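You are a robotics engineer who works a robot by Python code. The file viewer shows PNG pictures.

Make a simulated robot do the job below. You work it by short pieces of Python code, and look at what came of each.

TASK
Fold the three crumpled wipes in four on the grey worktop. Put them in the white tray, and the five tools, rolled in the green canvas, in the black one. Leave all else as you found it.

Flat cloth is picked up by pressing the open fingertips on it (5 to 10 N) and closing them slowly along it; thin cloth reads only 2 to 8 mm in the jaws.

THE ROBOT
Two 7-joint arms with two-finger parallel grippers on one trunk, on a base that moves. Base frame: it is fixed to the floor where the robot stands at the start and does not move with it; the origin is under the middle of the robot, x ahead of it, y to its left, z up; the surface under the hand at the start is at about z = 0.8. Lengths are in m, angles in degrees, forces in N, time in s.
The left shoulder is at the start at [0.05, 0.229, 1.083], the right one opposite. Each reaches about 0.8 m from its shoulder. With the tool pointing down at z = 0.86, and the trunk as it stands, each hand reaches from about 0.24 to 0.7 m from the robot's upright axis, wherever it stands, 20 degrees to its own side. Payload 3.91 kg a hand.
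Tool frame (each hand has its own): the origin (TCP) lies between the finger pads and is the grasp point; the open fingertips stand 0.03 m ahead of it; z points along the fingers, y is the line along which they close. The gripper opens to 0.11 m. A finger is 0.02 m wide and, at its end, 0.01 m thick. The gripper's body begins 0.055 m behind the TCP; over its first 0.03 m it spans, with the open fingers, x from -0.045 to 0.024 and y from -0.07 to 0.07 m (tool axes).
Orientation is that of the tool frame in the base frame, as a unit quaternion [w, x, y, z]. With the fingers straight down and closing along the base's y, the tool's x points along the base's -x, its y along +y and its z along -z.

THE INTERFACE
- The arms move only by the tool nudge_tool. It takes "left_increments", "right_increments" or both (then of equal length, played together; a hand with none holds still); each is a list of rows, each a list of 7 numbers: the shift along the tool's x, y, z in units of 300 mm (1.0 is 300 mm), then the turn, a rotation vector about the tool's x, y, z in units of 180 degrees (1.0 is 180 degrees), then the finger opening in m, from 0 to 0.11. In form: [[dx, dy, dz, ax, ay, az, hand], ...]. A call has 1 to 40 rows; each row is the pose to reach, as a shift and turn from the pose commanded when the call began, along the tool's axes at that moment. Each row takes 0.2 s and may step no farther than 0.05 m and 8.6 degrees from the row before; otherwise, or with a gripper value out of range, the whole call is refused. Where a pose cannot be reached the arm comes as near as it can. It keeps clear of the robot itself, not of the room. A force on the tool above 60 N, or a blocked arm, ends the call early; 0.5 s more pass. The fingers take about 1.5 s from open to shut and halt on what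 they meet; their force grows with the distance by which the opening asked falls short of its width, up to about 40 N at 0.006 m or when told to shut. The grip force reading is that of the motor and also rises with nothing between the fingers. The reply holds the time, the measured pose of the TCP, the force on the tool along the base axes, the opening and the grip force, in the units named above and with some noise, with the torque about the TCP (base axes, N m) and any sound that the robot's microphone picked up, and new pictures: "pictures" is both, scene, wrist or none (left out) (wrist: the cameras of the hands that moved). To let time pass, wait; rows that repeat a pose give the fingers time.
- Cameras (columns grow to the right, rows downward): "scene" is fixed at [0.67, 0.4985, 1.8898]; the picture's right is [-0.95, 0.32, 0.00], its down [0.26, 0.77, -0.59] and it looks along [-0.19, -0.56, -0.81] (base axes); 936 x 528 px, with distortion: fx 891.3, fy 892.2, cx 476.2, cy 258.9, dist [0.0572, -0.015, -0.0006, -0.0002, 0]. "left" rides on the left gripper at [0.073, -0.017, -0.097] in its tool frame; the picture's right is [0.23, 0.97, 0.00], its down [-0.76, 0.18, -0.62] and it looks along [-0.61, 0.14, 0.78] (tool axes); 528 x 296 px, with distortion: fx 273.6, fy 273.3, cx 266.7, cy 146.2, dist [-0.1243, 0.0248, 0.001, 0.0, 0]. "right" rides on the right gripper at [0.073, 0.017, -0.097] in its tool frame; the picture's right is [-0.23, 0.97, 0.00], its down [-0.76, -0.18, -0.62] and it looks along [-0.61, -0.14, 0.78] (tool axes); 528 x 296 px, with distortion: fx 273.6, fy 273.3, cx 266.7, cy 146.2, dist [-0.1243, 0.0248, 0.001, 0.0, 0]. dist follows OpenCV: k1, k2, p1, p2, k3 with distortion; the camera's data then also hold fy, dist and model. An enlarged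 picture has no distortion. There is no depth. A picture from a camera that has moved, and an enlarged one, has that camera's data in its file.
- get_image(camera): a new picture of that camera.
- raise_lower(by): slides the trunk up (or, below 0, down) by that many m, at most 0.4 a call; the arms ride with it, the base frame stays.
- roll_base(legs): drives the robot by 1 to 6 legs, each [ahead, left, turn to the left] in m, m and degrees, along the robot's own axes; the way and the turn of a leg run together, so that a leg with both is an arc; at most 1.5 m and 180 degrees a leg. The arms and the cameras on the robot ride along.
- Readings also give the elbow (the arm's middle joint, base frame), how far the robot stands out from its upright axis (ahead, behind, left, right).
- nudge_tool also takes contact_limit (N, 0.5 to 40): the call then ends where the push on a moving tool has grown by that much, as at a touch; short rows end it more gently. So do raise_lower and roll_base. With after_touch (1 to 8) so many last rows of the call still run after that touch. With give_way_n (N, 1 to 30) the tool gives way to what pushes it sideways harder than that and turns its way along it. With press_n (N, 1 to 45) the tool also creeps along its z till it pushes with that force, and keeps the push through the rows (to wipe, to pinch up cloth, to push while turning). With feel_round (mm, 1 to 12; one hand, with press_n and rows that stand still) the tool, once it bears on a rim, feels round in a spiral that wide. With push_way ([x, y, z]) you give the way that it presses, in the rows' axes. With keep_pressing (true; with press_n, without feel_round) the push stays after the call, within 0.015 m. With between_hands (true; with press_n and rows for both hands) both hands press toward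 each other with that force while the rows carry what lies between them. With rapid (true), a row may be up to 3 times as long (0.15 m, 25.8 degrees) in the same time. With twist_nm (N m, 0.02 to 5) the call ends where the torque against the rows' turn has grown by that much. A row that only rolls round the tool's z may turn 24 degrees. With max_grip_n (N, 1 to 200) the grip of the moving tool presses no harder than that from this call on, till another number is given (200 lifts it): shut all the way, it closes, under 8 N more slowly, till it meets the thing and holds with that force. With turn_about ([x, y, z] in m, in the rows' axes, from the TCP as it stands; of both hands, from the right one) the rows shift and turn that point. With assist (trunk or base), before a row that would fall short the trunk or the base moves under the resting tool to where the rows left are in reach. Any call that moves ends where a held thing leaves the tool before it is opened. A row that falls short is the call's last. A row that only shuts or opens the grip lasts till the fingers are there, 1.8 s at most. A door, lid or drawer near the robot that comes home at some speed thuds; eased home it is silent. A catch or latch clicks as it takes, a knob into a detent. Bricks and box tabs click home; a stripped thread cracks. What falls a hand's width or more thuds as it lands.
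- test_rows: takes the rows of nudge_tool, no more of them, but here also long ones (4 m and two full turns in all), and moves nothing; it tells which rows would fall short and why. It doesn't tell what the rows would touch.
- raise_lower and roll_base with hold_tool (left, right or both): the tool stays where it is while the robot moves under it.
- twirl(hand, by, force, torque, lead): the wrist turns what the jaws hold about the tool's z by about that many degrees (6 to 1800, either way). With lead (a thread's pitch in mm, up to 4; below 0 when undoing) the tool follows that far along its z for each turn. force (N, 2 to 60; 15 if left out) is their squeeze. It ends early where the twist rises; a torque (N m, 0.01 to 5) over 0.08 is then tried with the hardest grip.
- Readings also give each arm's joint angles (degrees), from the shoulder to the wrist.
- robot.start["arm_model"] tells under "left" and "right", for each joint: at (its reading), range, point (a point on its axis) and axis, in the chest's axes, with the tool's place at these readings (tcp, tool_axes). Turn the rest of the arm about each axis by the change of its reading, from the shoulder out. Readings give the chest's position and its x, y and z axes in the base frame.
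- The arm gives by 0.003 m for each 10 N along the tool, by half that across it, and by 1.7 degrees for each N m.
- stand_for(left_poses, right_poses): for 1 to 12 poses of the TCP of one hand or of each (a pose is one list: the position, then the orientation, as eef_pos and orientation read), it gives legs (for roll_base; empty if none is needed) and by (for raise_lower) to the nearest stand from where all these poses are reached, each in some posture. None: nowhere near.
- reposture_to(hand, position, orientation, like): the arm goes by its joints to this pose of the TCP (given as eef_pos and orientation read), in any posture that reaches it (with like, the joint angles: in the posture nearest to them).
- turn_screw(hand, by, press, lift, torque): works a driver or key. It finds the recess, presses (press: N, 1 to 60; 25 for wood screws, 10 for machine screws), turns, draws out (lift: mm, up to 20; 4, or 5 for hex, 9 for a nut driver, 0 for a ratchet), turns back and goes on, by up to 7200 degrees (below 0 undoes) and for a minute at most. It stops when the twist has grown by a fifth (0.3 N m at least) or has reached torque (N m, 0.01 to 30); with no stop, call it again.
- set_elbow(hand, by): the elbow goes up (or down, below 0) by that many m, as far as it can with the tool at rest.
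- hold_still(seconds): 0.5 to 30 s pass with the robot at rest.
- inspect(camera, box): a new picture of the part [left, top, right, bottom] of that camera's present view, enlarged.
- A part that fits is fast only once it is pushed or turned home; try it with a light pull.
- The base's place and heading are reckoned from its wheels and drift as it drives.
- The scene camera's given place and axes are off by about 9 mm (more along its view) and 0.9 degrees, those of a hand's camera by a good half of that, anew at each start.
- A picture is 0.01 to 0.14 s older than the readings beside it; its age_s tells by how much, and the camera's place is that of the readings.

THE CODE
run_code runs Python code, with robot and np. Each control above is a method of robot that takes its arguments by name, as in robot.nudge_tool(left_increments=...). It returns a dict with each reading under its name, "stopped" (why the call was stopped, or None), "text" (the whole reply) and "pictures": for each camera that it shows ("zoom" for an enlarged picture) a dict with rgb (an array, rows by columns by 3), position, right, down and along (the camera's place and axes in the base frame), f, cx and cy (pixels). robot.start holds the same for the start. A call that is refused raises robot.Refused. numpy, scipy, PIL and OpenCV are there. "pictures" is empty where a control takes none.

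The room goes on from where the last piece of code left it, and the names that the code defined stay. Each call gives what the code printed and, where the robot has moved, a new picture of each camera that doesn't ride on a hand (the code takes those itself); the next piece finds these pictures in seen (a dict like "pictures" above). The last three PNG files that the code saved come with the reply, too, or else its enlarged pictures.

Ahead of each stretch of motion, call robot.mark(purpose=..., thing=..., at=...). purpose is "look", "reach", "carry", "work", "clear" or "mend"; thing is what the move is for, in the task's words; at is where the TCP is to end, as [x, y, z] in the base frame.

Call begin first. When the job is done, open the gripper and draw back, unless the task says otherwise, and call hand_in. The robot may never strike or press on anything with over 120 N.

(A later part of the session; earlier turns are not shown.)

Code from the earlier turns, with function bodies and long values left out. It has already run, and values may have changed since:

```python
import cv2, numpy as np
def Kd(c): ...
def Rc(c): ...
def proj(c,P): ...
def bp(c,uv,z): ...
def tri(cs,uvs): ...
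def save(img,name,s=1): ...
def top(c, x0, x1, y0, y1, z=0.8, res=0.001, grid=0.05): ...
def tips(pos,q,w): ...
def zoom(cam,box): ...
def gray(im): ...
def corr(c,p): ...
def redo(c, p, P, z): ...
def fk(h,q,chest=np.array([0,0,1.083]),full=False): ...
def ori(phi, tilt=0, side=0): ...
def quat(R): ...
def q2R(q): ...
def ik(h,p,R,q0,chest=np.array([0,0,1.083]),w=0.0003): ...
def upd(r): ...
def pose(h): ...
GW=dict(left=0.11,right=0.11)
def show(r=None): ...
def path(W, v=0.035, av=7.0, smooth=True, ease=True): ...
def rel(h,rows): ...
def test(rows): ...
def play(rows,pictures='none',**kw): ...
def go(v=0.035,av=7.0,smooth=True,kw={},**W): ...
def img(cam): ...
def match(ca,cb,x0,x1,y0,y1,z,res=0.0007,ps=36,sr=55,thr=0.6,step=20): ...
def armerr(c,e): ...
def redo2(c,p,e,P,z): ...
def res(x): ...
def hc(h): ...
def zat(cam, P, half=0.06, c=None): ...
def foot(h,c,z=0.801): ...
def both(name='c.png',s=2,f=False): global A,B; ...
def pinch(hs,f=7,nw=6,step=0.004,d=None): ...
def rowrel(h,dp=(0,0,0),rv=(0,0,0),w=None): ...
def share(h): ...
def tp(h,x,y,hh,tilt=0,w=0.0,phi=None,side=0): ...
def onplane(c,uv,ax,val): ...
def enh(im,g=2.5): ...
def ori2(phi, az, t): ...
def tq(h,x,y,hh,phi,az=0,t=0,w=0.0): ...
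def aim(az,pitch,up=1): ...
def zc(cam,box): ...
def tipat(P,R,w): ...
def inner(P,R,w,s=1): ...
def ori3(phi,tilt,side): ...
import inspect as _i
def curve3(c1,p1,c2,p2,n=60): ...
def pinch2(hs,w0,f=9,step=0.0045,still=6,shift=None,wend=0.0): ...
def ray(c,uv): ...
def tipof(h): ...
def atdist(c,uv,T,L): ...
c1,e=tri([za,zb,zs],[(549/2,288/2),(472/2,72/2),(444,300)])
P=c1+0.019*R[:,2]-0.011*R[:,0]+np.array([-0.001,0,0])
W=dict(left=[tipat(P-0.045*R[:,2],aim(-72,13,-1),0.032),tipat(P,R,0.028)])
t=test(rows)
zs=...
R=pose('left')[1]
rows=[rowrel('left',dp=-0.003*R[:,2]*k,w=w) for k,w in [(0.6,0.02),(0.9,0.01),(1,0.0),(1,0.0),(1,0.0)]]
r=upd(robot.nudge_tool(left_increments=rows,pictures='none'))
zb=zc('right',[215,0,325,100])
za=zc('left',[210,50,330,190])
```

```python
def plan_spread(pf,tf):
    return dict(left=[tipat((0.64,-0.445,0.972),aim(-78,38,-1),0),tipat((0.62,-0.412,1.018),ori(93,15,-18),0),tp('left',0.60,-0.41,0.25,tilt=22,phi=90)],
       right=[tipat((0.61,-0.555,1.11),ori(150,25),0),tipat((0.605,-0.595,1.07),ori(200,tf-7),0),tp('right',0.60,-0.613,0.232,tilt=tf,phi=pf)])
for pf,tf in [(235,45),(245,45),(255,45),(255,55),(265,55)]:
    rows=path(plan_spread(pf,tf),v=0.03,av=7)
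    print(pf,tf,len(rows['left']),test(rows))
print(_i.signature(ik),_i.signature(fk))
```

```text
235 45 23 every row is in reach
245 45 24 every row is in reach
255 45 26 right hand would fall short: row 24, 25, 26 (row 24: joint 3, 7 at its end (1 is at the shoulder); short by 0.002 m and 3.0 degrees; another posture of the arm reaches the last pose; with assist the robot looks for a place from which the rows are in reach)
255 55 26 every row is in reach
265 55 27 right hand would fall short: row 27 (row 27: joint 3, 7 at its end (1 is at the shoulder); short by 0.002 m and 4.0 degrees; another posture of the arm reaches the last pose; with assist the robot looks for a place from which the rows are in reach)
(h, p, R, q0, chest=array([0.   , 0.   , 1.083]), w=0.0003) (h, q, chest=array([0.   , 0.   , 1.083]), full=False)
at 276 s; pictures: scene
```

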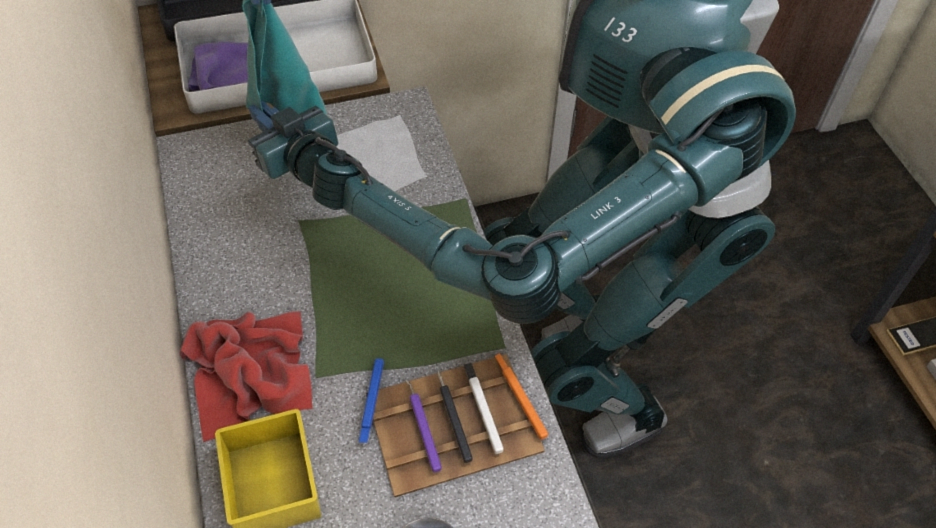

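```python
W=dict(left=[tipat((0.642,-0.44,0.972),aim(-78,38,-1),0),tipat((0.625,-0.402,1.018),ori(93,15,-18),0),tp('left',0.61,-0.395,0.255,tilt=22,phi=90)],
       right=[tipat((0.612,-0.55,1.11),ori(150,25),0),tipat((0.61,-0.585,1.07),ori(200,38),0),tp('right',0.61,-0.598,0.235,tilt=47,phi=243)])
rows=path(W,v=0.03,av=7); t=test(rows); print(t)
print(np.round([np.linalg.norm((a[0]+0.03*a[1][:,2])-(b[0]+0.03*b[1][:,2])) for a,b in zip(rows['left'],rows['right'])],3))
if 'every' in t:
    robot.mark(purpose='work',thing='teal wipe',at=[float(a) for a in W['left'][-1][0]])
    r=play(rows); show(r)
    both('c.png',2)
    zs=zc('scene',[170,10,370,230]); save(zs['rgb'],'z.png')
```

```text
every row is in reach
[0.191 0.188 0.186 0.184 0.183 0.181 0.18  0.18  0.179 0.179 0.18  0.181
 0.182 0.184 0.187 0.189 0.191 0.192 0.194 0.197 0.199 0.201 0.203 0.203]
TXT ["left joints allow a turn about the tool's z of: [330.0, -30.0]", "right joints allow a turn about the tool's z of: [350.0, 0.0]"]
left [ 0.598  -0.3993  1.079 ] z [ 0.37 -0.01 -0.93] phi 90 w 0.0029 gf 10.0 F [0.4, -11.2, -1.6] elb [0.33, -0.1772, 1.3132] q [139.7, -4.5, -131.0, 74.7, -46.3, 61.8, 146.6]
right [ 0.5866 -0.5933  1.0612] z [ 0.74  0.02 -0.68] phi -108 w 0.0026 gf 17.8 F [0.0, 11.3, 1.8] elb [0.2721, -0.8409, 1.211] q [133.3, 55.0, -120.4, 120.1, -110.3, 61.9, -172.6]
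t 281.5 base [0.075, -0.3722, 0.4] out [0.56, 0.3, 0.3, 0.54] chest [0.0724, -0.3689, 1.087]
at 282 s; pictures: scene, c.png, z.png
```

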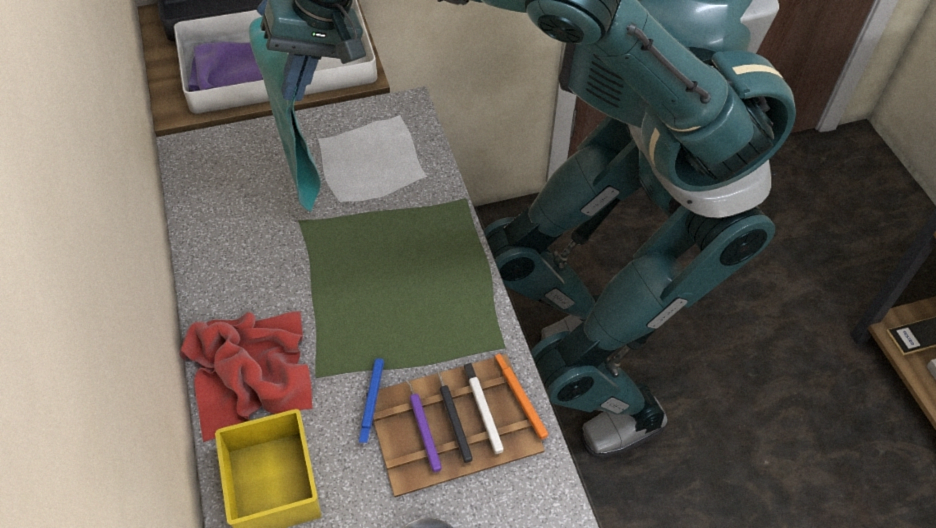

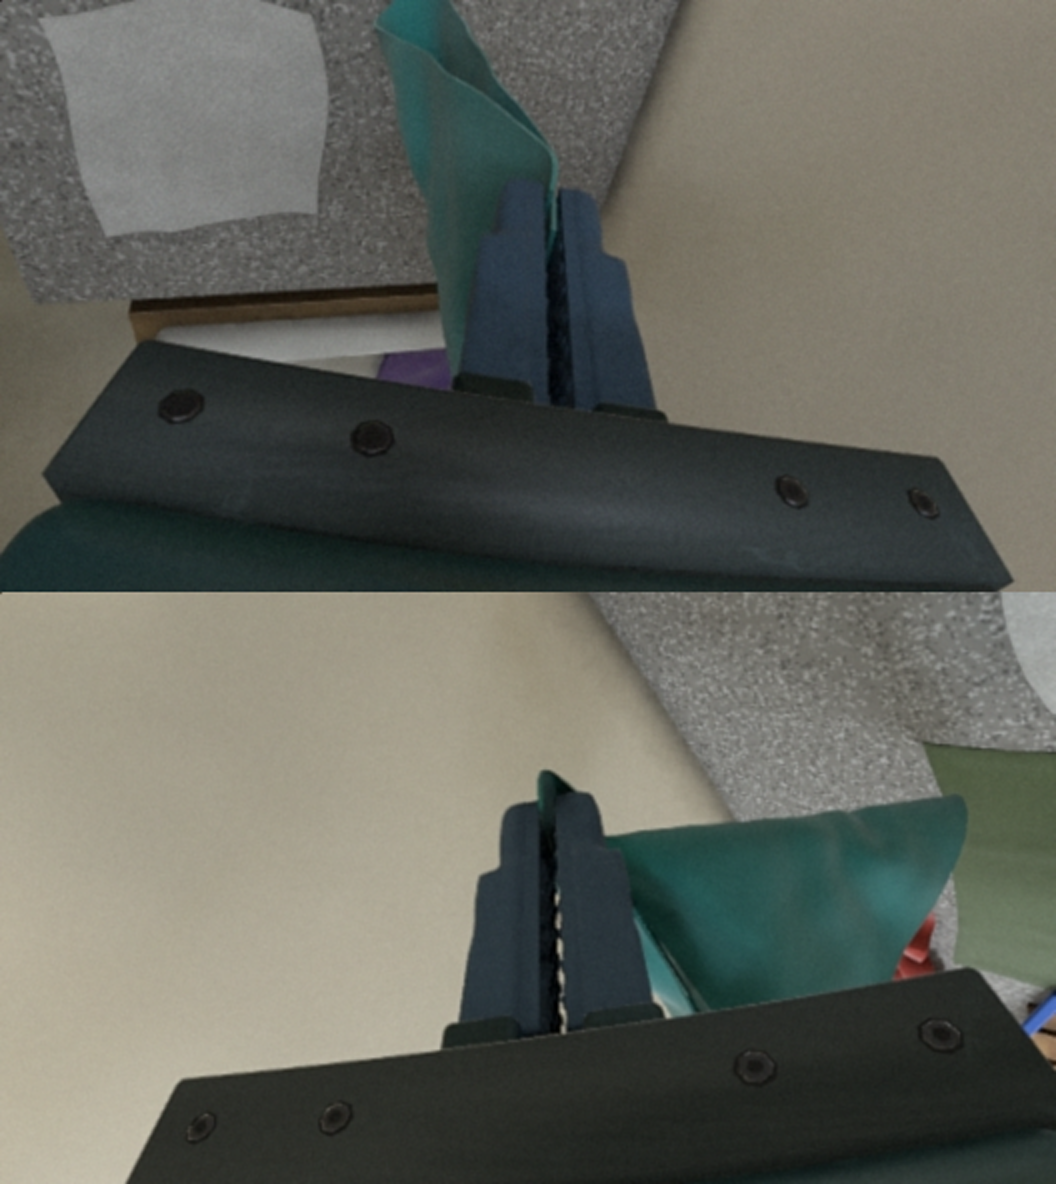

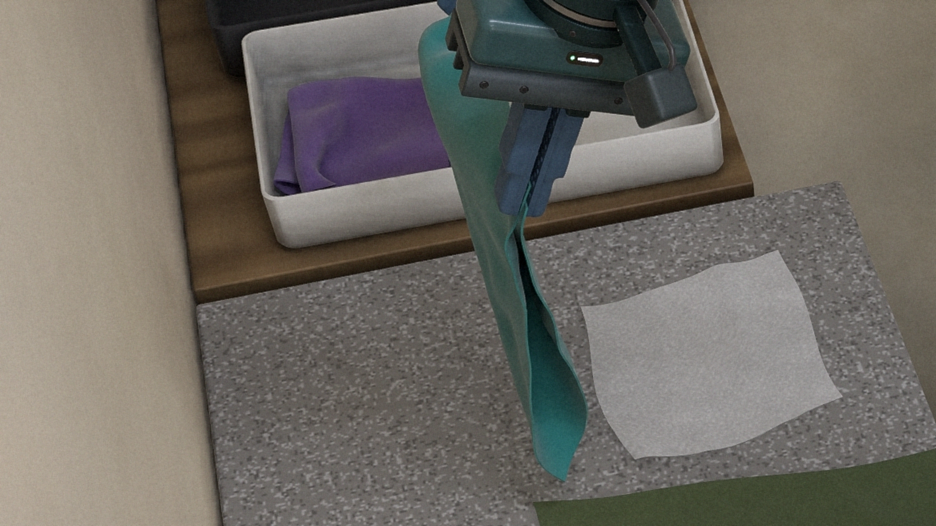

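```python
za=zc('left',[225,45,335,155]); save(enh(za['rgb'],1.6),'za.png',2)
zs=zc('scene',[255,70,325,140]); save(enh(zs['rgb'],1.5),'z.png')
zb=zc('right',[240,60,400,220]); save(enh(zb['rgb'],1.6),'zb.png',2)
print(tipof('left'),tipof('right'))
```

```text
[ 0.6092 -0.3996  1.0512] [ 0.6087 -0.5927  1.0409]
at 282 s; pictures: za.png, z.png, zb.png
```

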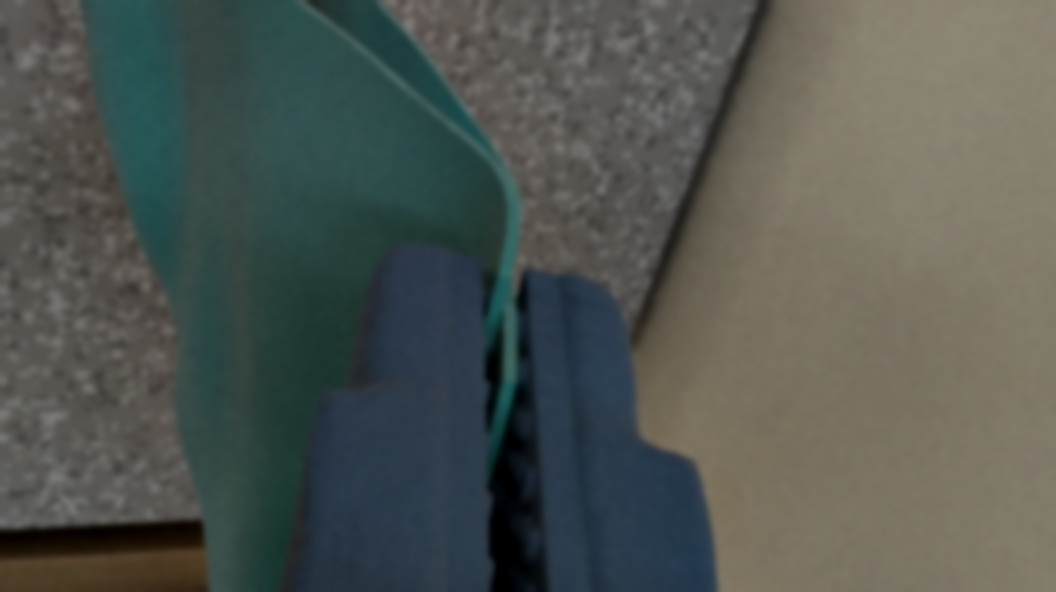

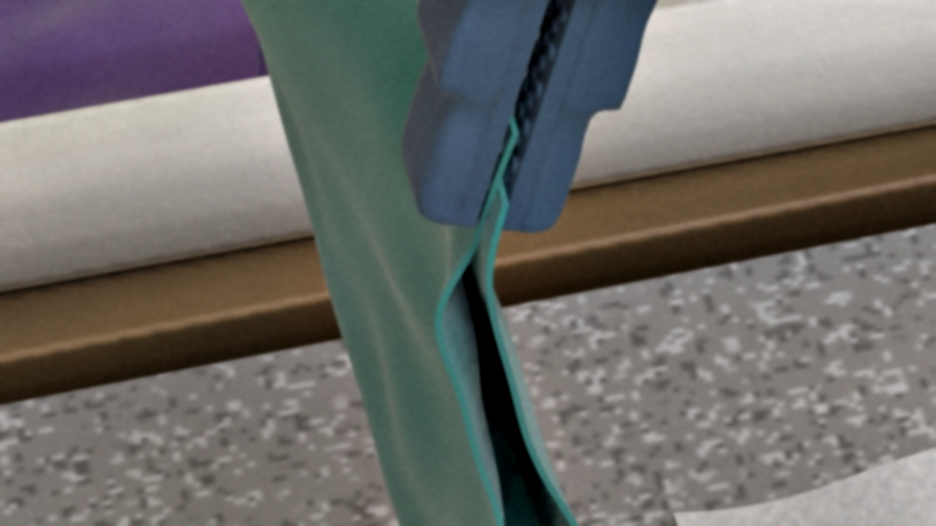

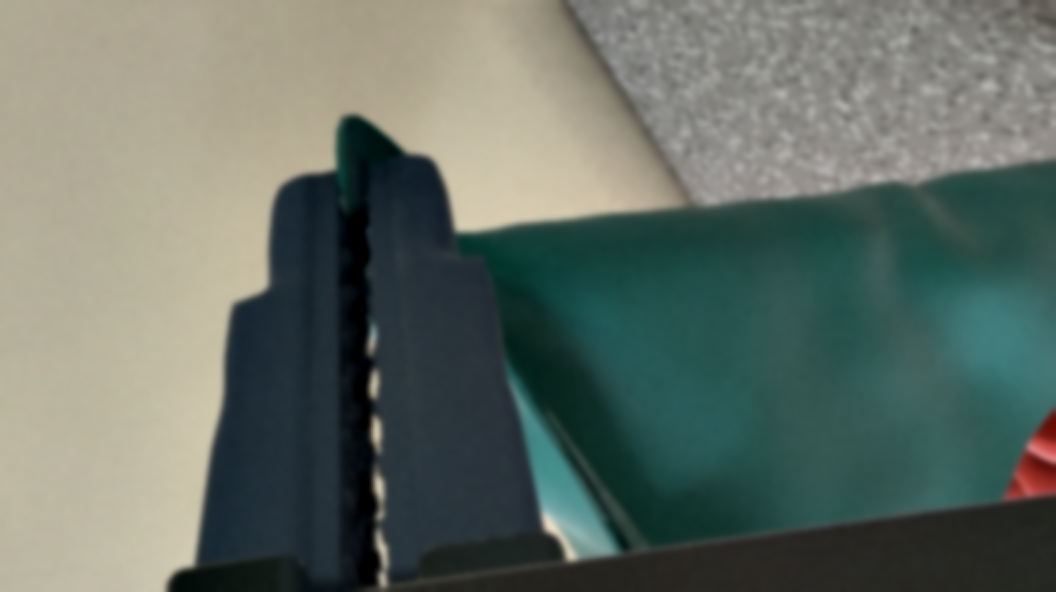

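```python
W=dict(left=[tp('left',0.61,-0.385,0.255,tilt=22,phi=90,side=-22)])
robot.mark(purpose='mend',thing='teal wipe',at=[float(a) for a in W['left'][-1][0]])
go(v=0.015,av=5,**W)
both('c.png',2)
zs=zc('scene',[170,10,370,230]); save(zs['rgb'],'z.png')
print(tipof('left'),tipof('right'))
```

```text
TXT ["left joints allow a turn about the tool's z of: [330.0, -40.0]"]
left [ 0.5991 -0.3743  1.0769] z [ 0.37 -0.34 -0.86] phi 90 w 0.0026 gf 9.5 F [-0.5, -11.5, -1.2] elb [0.3341, -0.0899, 1.3079] q [138.4, 11.7, -129.2, 87.7, -45.3, 44.2, 148.3]
right [ 0.5869 -0.5926  1.0612] z [ 0.74  0.02 -0.68] phi -108 w 0.0026 gf 17.3 F [0.2, 12.1, 1.6] elb [0.2721, -0.8409, 1.211] q [133.3, 55.0, -120.4, 120.1, -110.2, 61.8, -172.7]
t 283.2 base [0.075, -0.3722, 0.4] out [0.56, 0.3, 0.34, 0.54] chest [0.0725, -0.3688, 1.087]
[ 0.6103 -0.3846  1.051 ] [ 0.609  -0.592   1.0409]
at 284 s; pictures: scene, c.png, z.png
```

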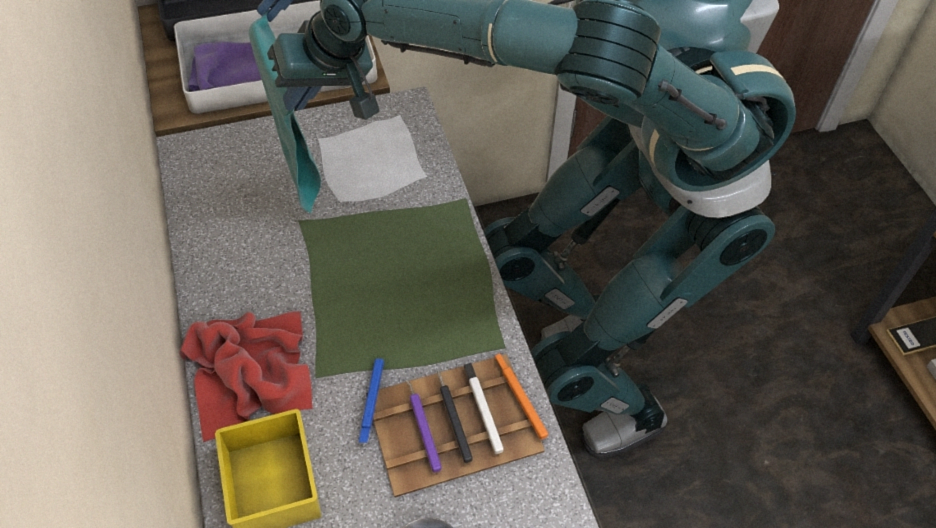

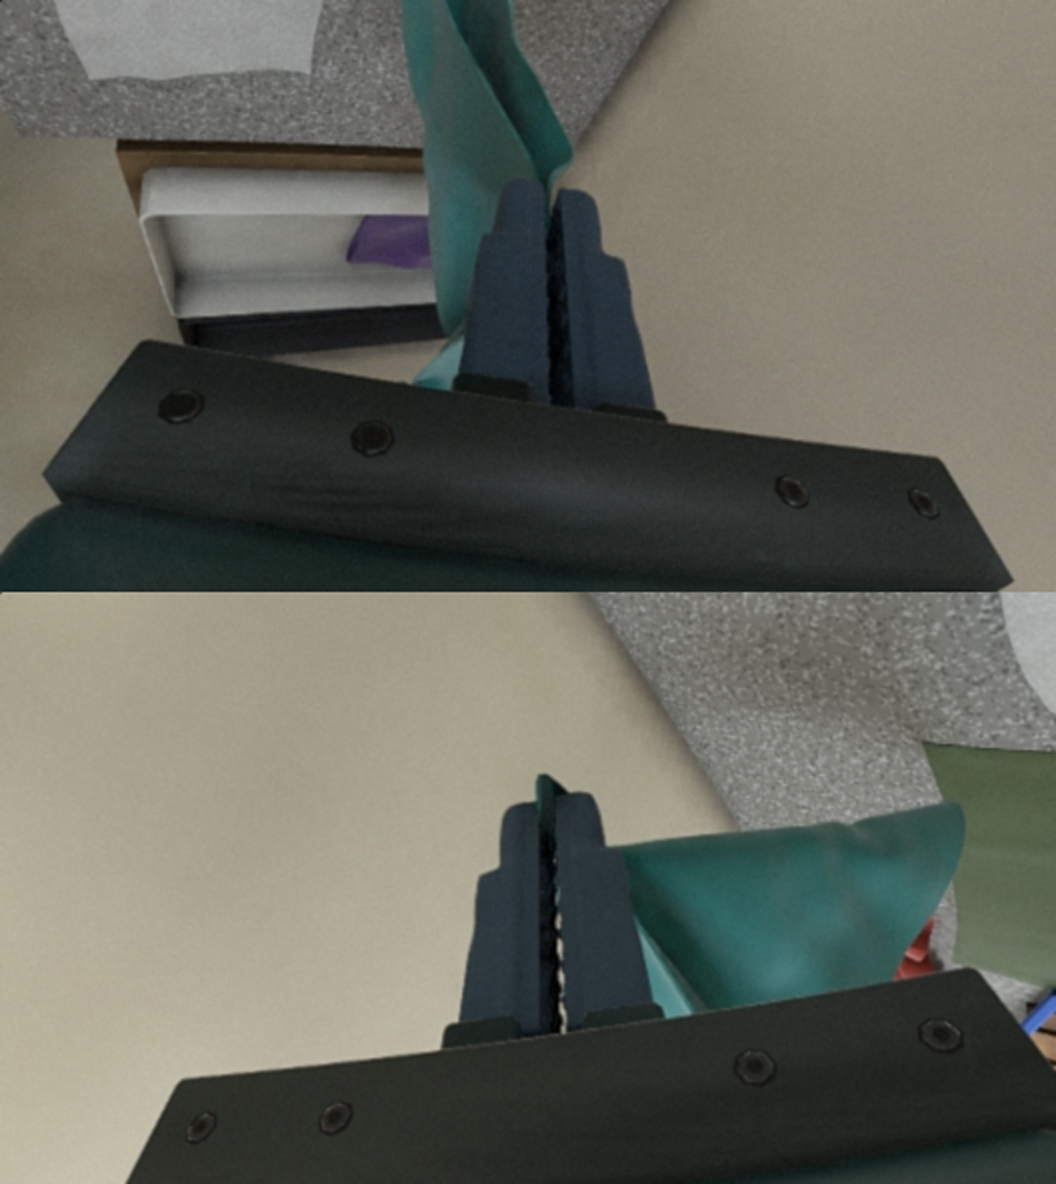

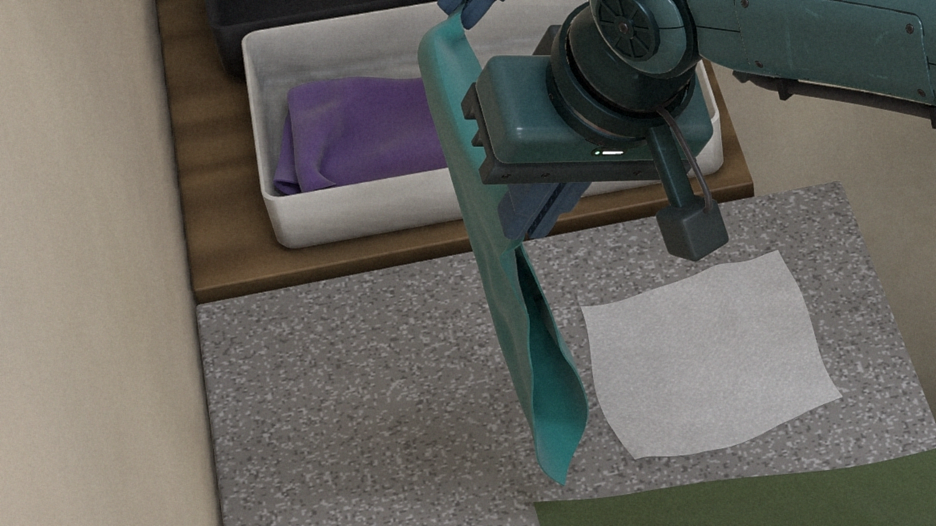

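```python
za=zc('left',[225,45,335,155]); save(enh(za['rgb'],1.8),'za.png',2)
zs=zc('scene',[255,70,325,140]); save(enh(zs['rgb'],1.6),'z.png')
zb=zc('right',[240,75,320,155]); save(enh(zb['rgb'],1.8),'zb.png',2)
```

```text
at 284 s; pictures: za.png, z.png, zb.png
```

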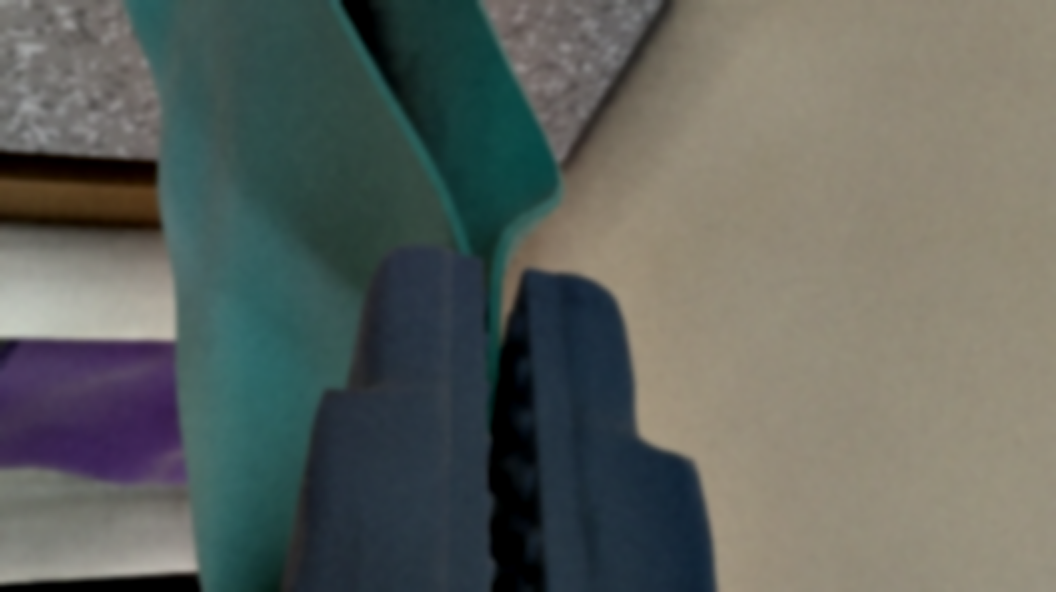

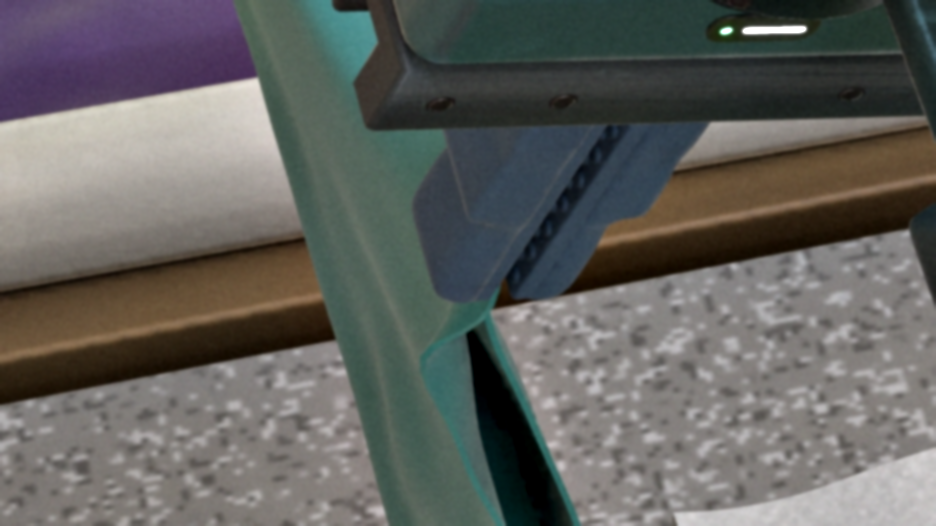

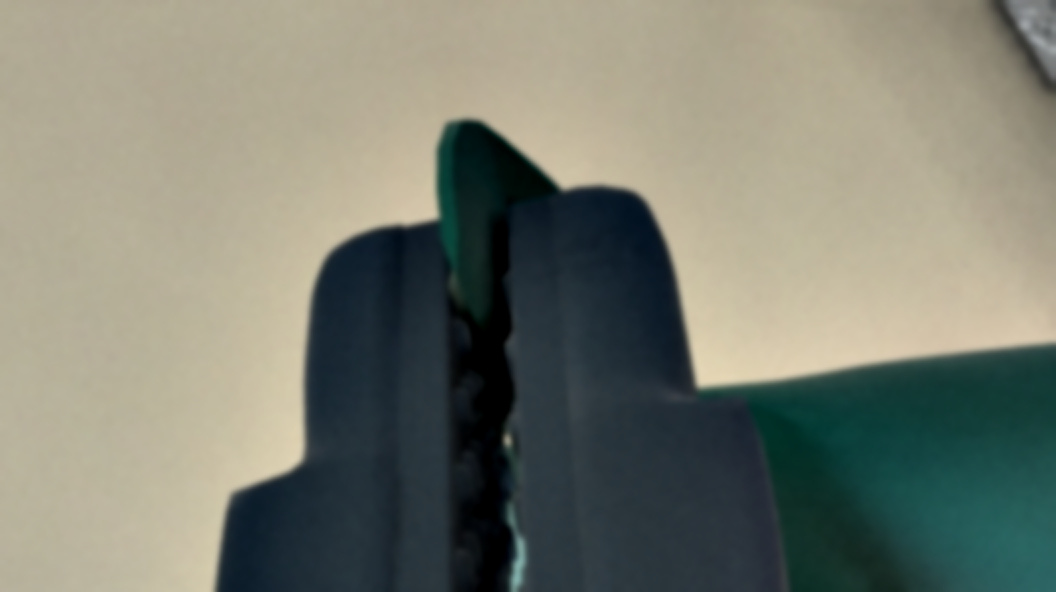

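```python
W1=dict(left=[tipat((0.615,-0.415,1.035),aim(-80,58,-1),0.0),tipat((0.615,-0.43,1.015),aim(-75,48,-1),0.03)],
        right=[tq('right',0.62,-0.59,0.28,235,0,46),tq('right',0.635,-0.585,0.305,215,0,43)])
W2=dict(left=[tipat((0.59,-0.39,1.0),aim(-68,38,-1),0.035),tipat((0.56,-0.385,0.985),aim(-60,28,-1),0.035),tipat((0.545,-0.395,0.975),aim(-55,22,-1),0.035),tipat((0.54,-0.405,0.965),aim(-50,18,-1),0.035)],
        right=[tq('right',0.655,-0.58,0.325,150,0,36),tq('right',0.67,-0.575,0.325,85,0,32),tq('right',0.68,-0.57,0.325,15,-15,38),tq('right',0.685,-0.57,0.325,-55,-50,45)])
W={h:W1[h]+W2[h] for h in W1}
rows=path(W,v=0.03,av=8.2); print(len(rows['left']))
t=test({h:rows[h][:40] for h in rows}); print(t)
if 'every' in t:
    robot.mark(purpose='mend',thing='teal wipe',at=[float(a) for a in W['right'][-1][0]])
    r=play(rows); show(r)
    both('c.png',2)
    zs=zc('scene',[150,10,370,230]); save(zs['rgb'],'z.png')
```

```text
39
right hand would fall short: row 25 (row 25: joint 7 at its end (1 is at the shoulder); short by 0.001 m and 191.0 degrees; another posture of the arm reaches the last pose; with assist the robot looks for a place from which the rows are in reach)
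at 284 s; pictures: scene
```

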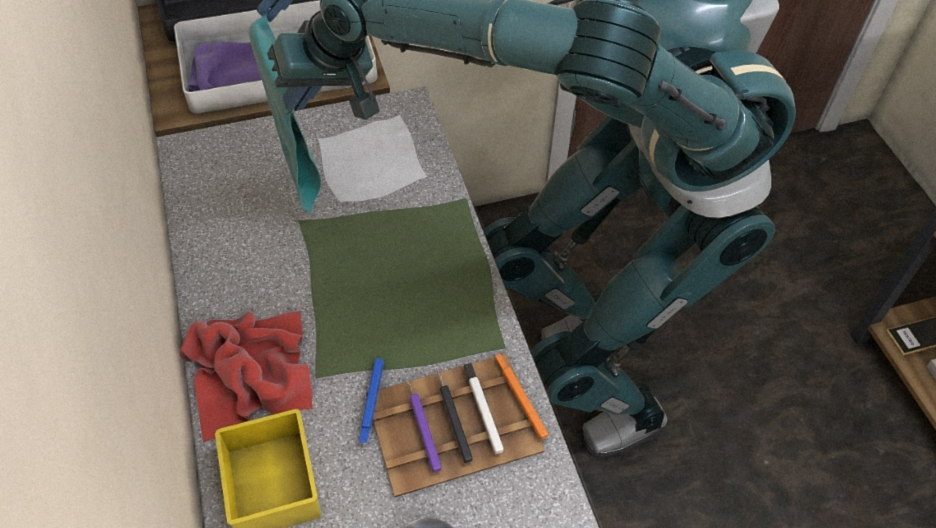

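```python
_rel0=rel
def rel(h,rs):
    out=[list(a) for a in _rel0(h,rs)]; prev=np.zeros(3)
    for a in out:
        v=np.array(a[3:6]); n=np.linalg.norm(v)
        if n>1e-6:
            alt=v*(1-2/n)
            if np.linalg.norm(alt-prev)<np.linalg.norm(v-prev): v=alt
        a[3:6]=[float(x) for x in v]; prev=v
    return out
t=test(rows); print(t)
if 'every' in t:
    robot.mark(purpose='mend',thing='teal wipe',at=[float(a) for a in W['right'][-1][0]])
    r=play(rows); show(r)
    both('c.png',2)
    zs=zc('scene',[150,10,370,230]); save(zs['rgb'],'z.png')
```

```text
every row is in reach
TXT ["left joints allow a turn about the tool's z of: [320.0, -180.0]", "right joints allow a turn about the tool's z of: [70.0, -270.0]"]
left [ 0.5226 -0.3793  0.9747] z [ 0.61 -0.72 -0.32] phi 130 w 0.0351 gf 0.1 F [-0.5, 0.7, -0.1] elb [0.37, 0.0041, 1.2029] q [117.9, 30.1, -131.2, 127.2, -11.7, -36.2, 123.9]
right [ 0.6741 -0.5597  1.1498] z [ 0.44 -0.56 -0.71] phi -58 w 0.0026 gf 17.8 F [0.3, -0.4, -0.4] elb [0.3598, -0.6471, 1.2832] q [132.0, 12.5, -124.6, 68.6, -88.9, 91.1, 98.9]
t 292.2 base [0.075, -0.3722, 0.4] out [0.63, 0.3, 0.44, 0.35] chest [0.0726, -0.3689, 1.0862]
at 295 s; pictures: scene, c.png, z.png
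```

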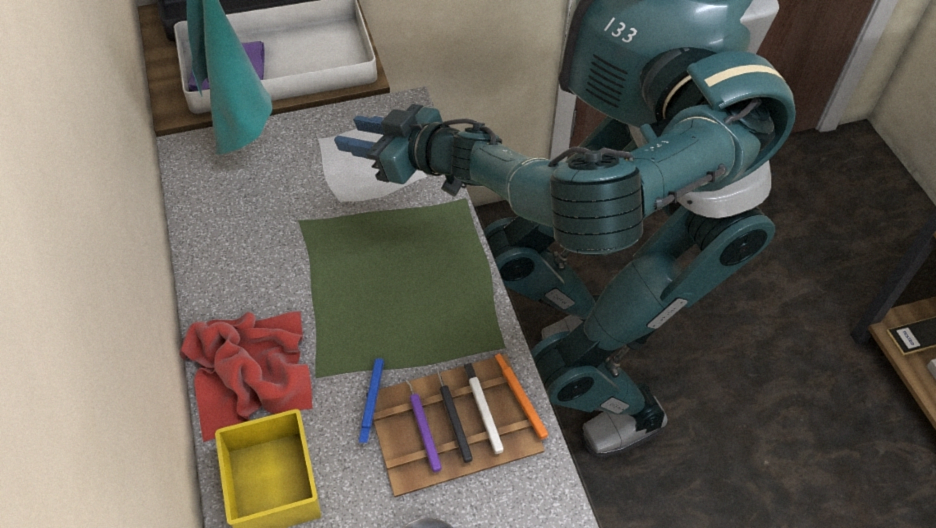

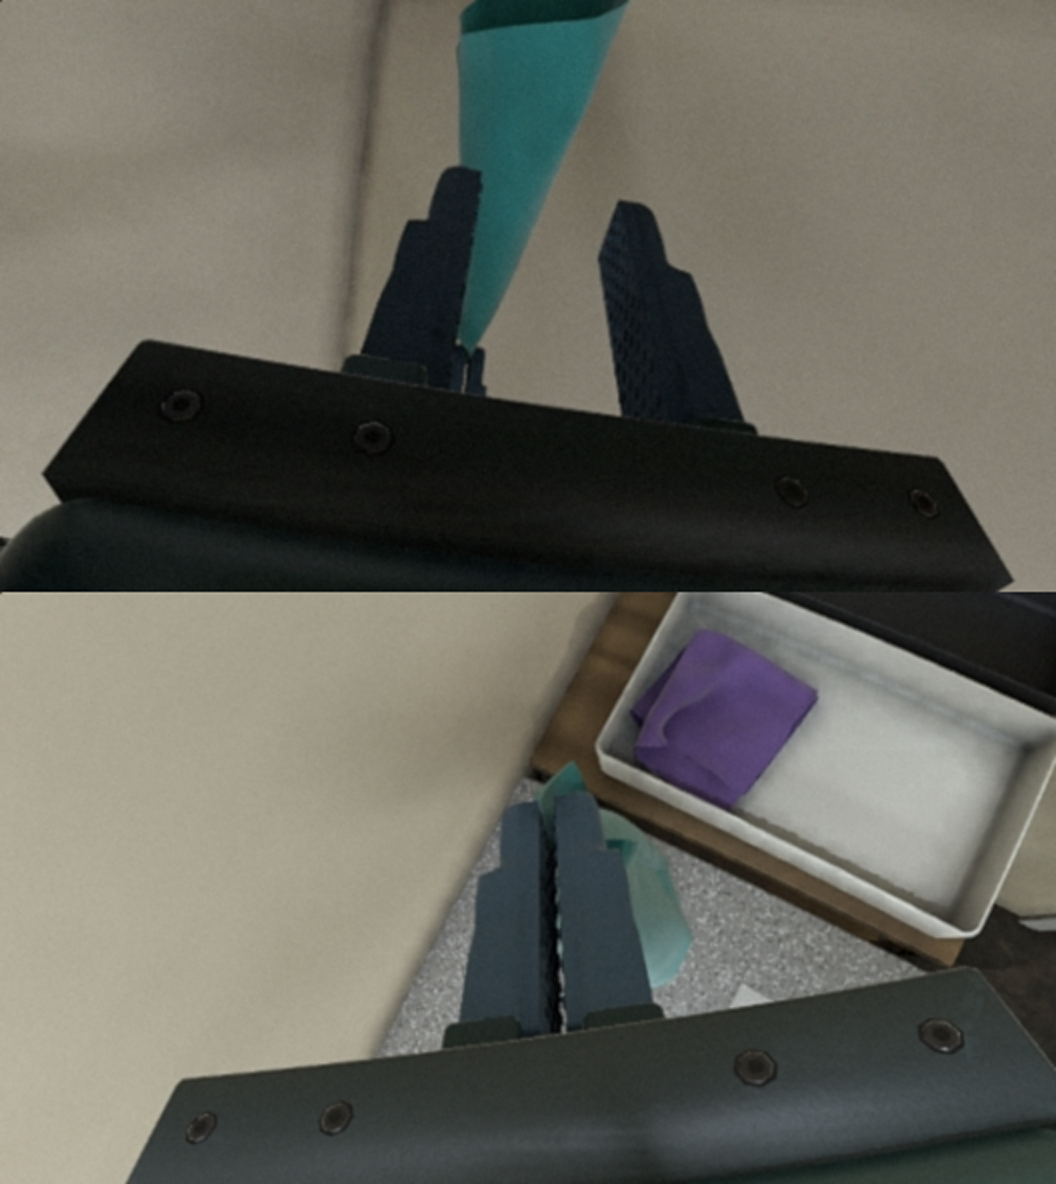

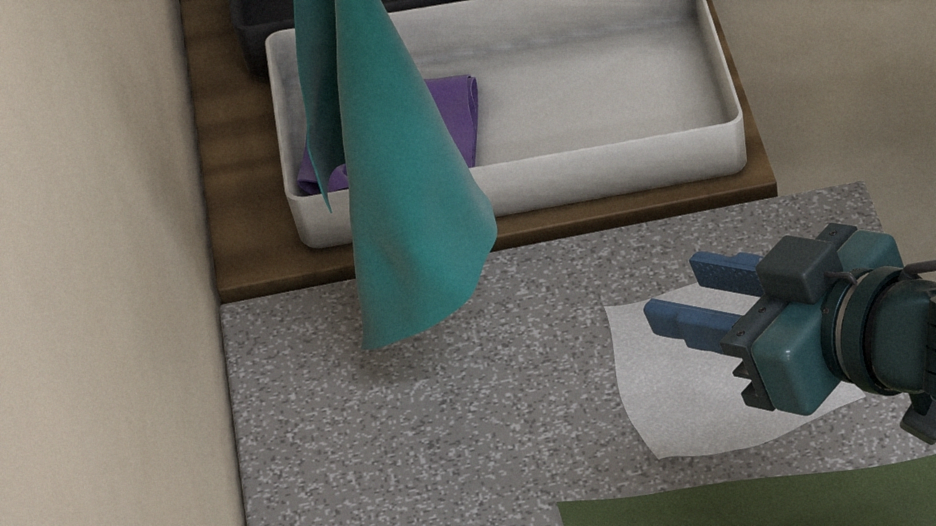

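```python
zb=zc('right',[235,70,365,210]); save(enh(zb['rgb'],1.4),'zb.png',2)
za=zc('left',[190,0,340,200]); save(enh(za['rgb'],1.4),'za.png',2)
zs2=zc('scene',[165,0,285,160]); save(enh(zs2['rgb'],1.3),'z.png')
T=tipof('right');print(T)
for L in (0.2,0.215,0.23): 
    d=ray(zs,(330,210))[0]; s=np.linspace(0.9,1.7,1600); P=zs['position']+s[:,None]*d; D=np.linalg.norm(P-T,axis=1); i=np.where(np.diff(np.sign(D-L)))[0]; print(L,P[i], D.min())
```

```text
[ 0.6873 -0.5764  1.1286]
0.2 [[ 0.7158 -0.3812  1.0943]
 [ 0.7247 -0.5633  0.9327]] 0.15866676251360212
0.215 [[ 0.7149 -0.364   1.1095]
 [ 0.7255 -0.5809  0.9171]] 0.15866676251360212
0.23 [[ 0.7141 -0.3479  1.1238]
 [ 0.7263 -0.5966  0.9032]] 0.15866676251360212
at 296 s; pictures: zb.png, za.png, z.png
```

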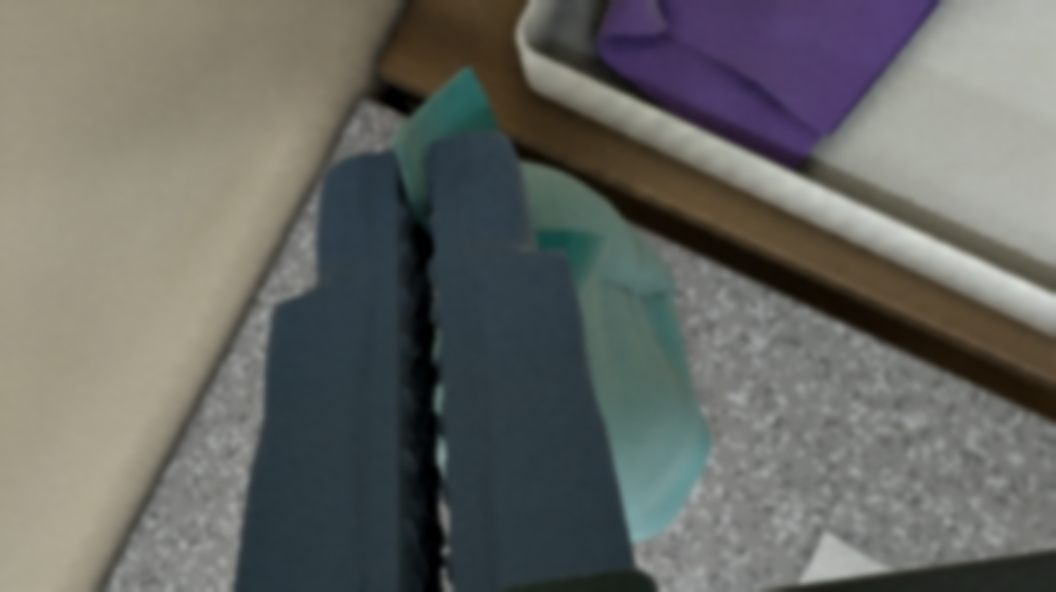

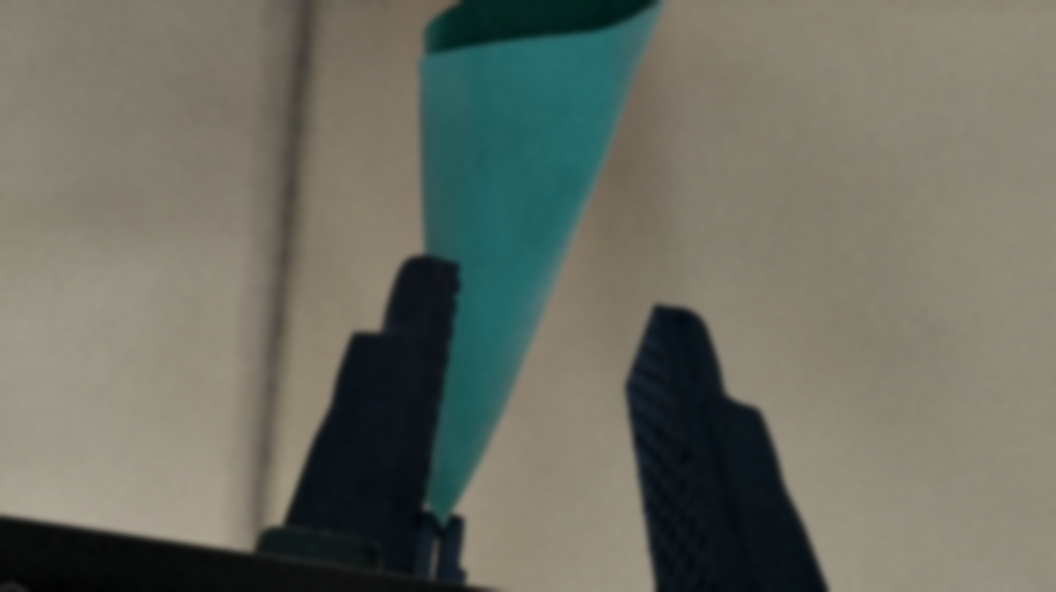

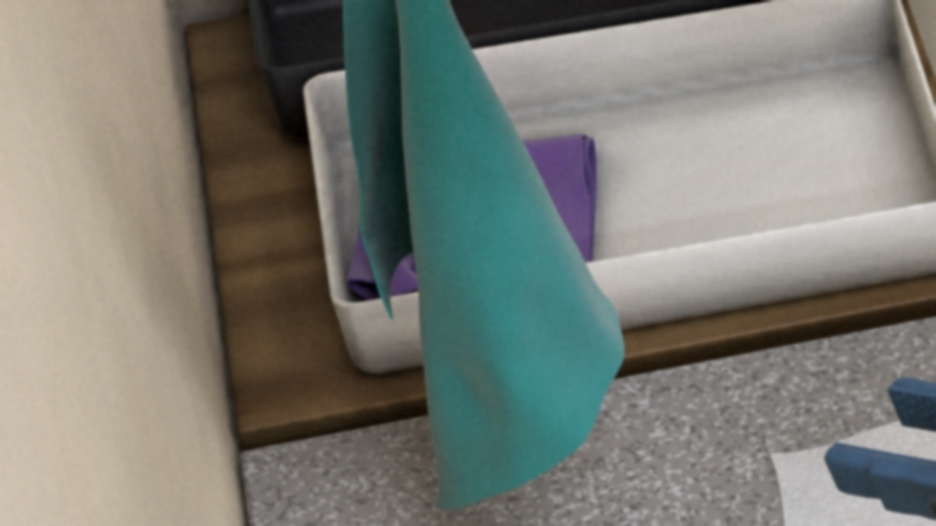

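```python
W=dict(right=[tq('right',0.66,-0.56,0.33,-28,-22,43),tq('right',0.635,-0.55,0.335,0,3,40)],
       left=[tipat((0.595,-0.395,0.955),aim(-65,16,-1),0.035),tipat((0.648,-0.425,0.95),aim(-80,15,-1),0.035)])
rows=path(W,v=0.025,av=7); t=test(rows); print(t)
if 'every' in t:
    robot.mark(purpose='reach',thing='teal wipe',at=[float(a) for a in W['left'][-1][0]])
    r=play(rows); show(r)
    both('c.png',2)
    zs=zc('scene',[190,40,330,190]); save(zs['rgb'],'z.png')
    za=zc('left',[190,10,350,160]); save(enh(za['rgb'],1.4),'za.png',2)
```

```text
every row is in reach
TXT ["left joints allow a turn about the tool's z of: [300.0, -120.0]", "right joints allow a turn about the tool's z of: [120.0, -220.0]"]
left [ 0.6418 -0.3958  0.9585] z [ 0.17 -0.95 -0.26] phi 99 w 0.0351 gf 0.1 F [-0.2, 0.9, -0.1] elb [0.395, -0.0059, 1.026] q [77.2, 28.8, -84.1, 77.5, -34.0, 33.8, 107.8]
right [ 0.6152 -0.5515  1.163 ] z [ 0.64  0.04 -0.77] phi -1 w 0.0026 gf 17.3 F [0.4, 0.1, -0.3] elb [0.299, -0.784, 1.263] q [137.2, 40.5, -112.0, 97.3, -85.4, 70.7, 55.7]
t 298.3 base [0.075, -0.3722, 0.4] out [0.62, 0.3, 0.43, 0.49] chest [0.0724, -0.3688, 1.0862]
at 301 s; pictures: scene, c.png, z.png, za.png
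```

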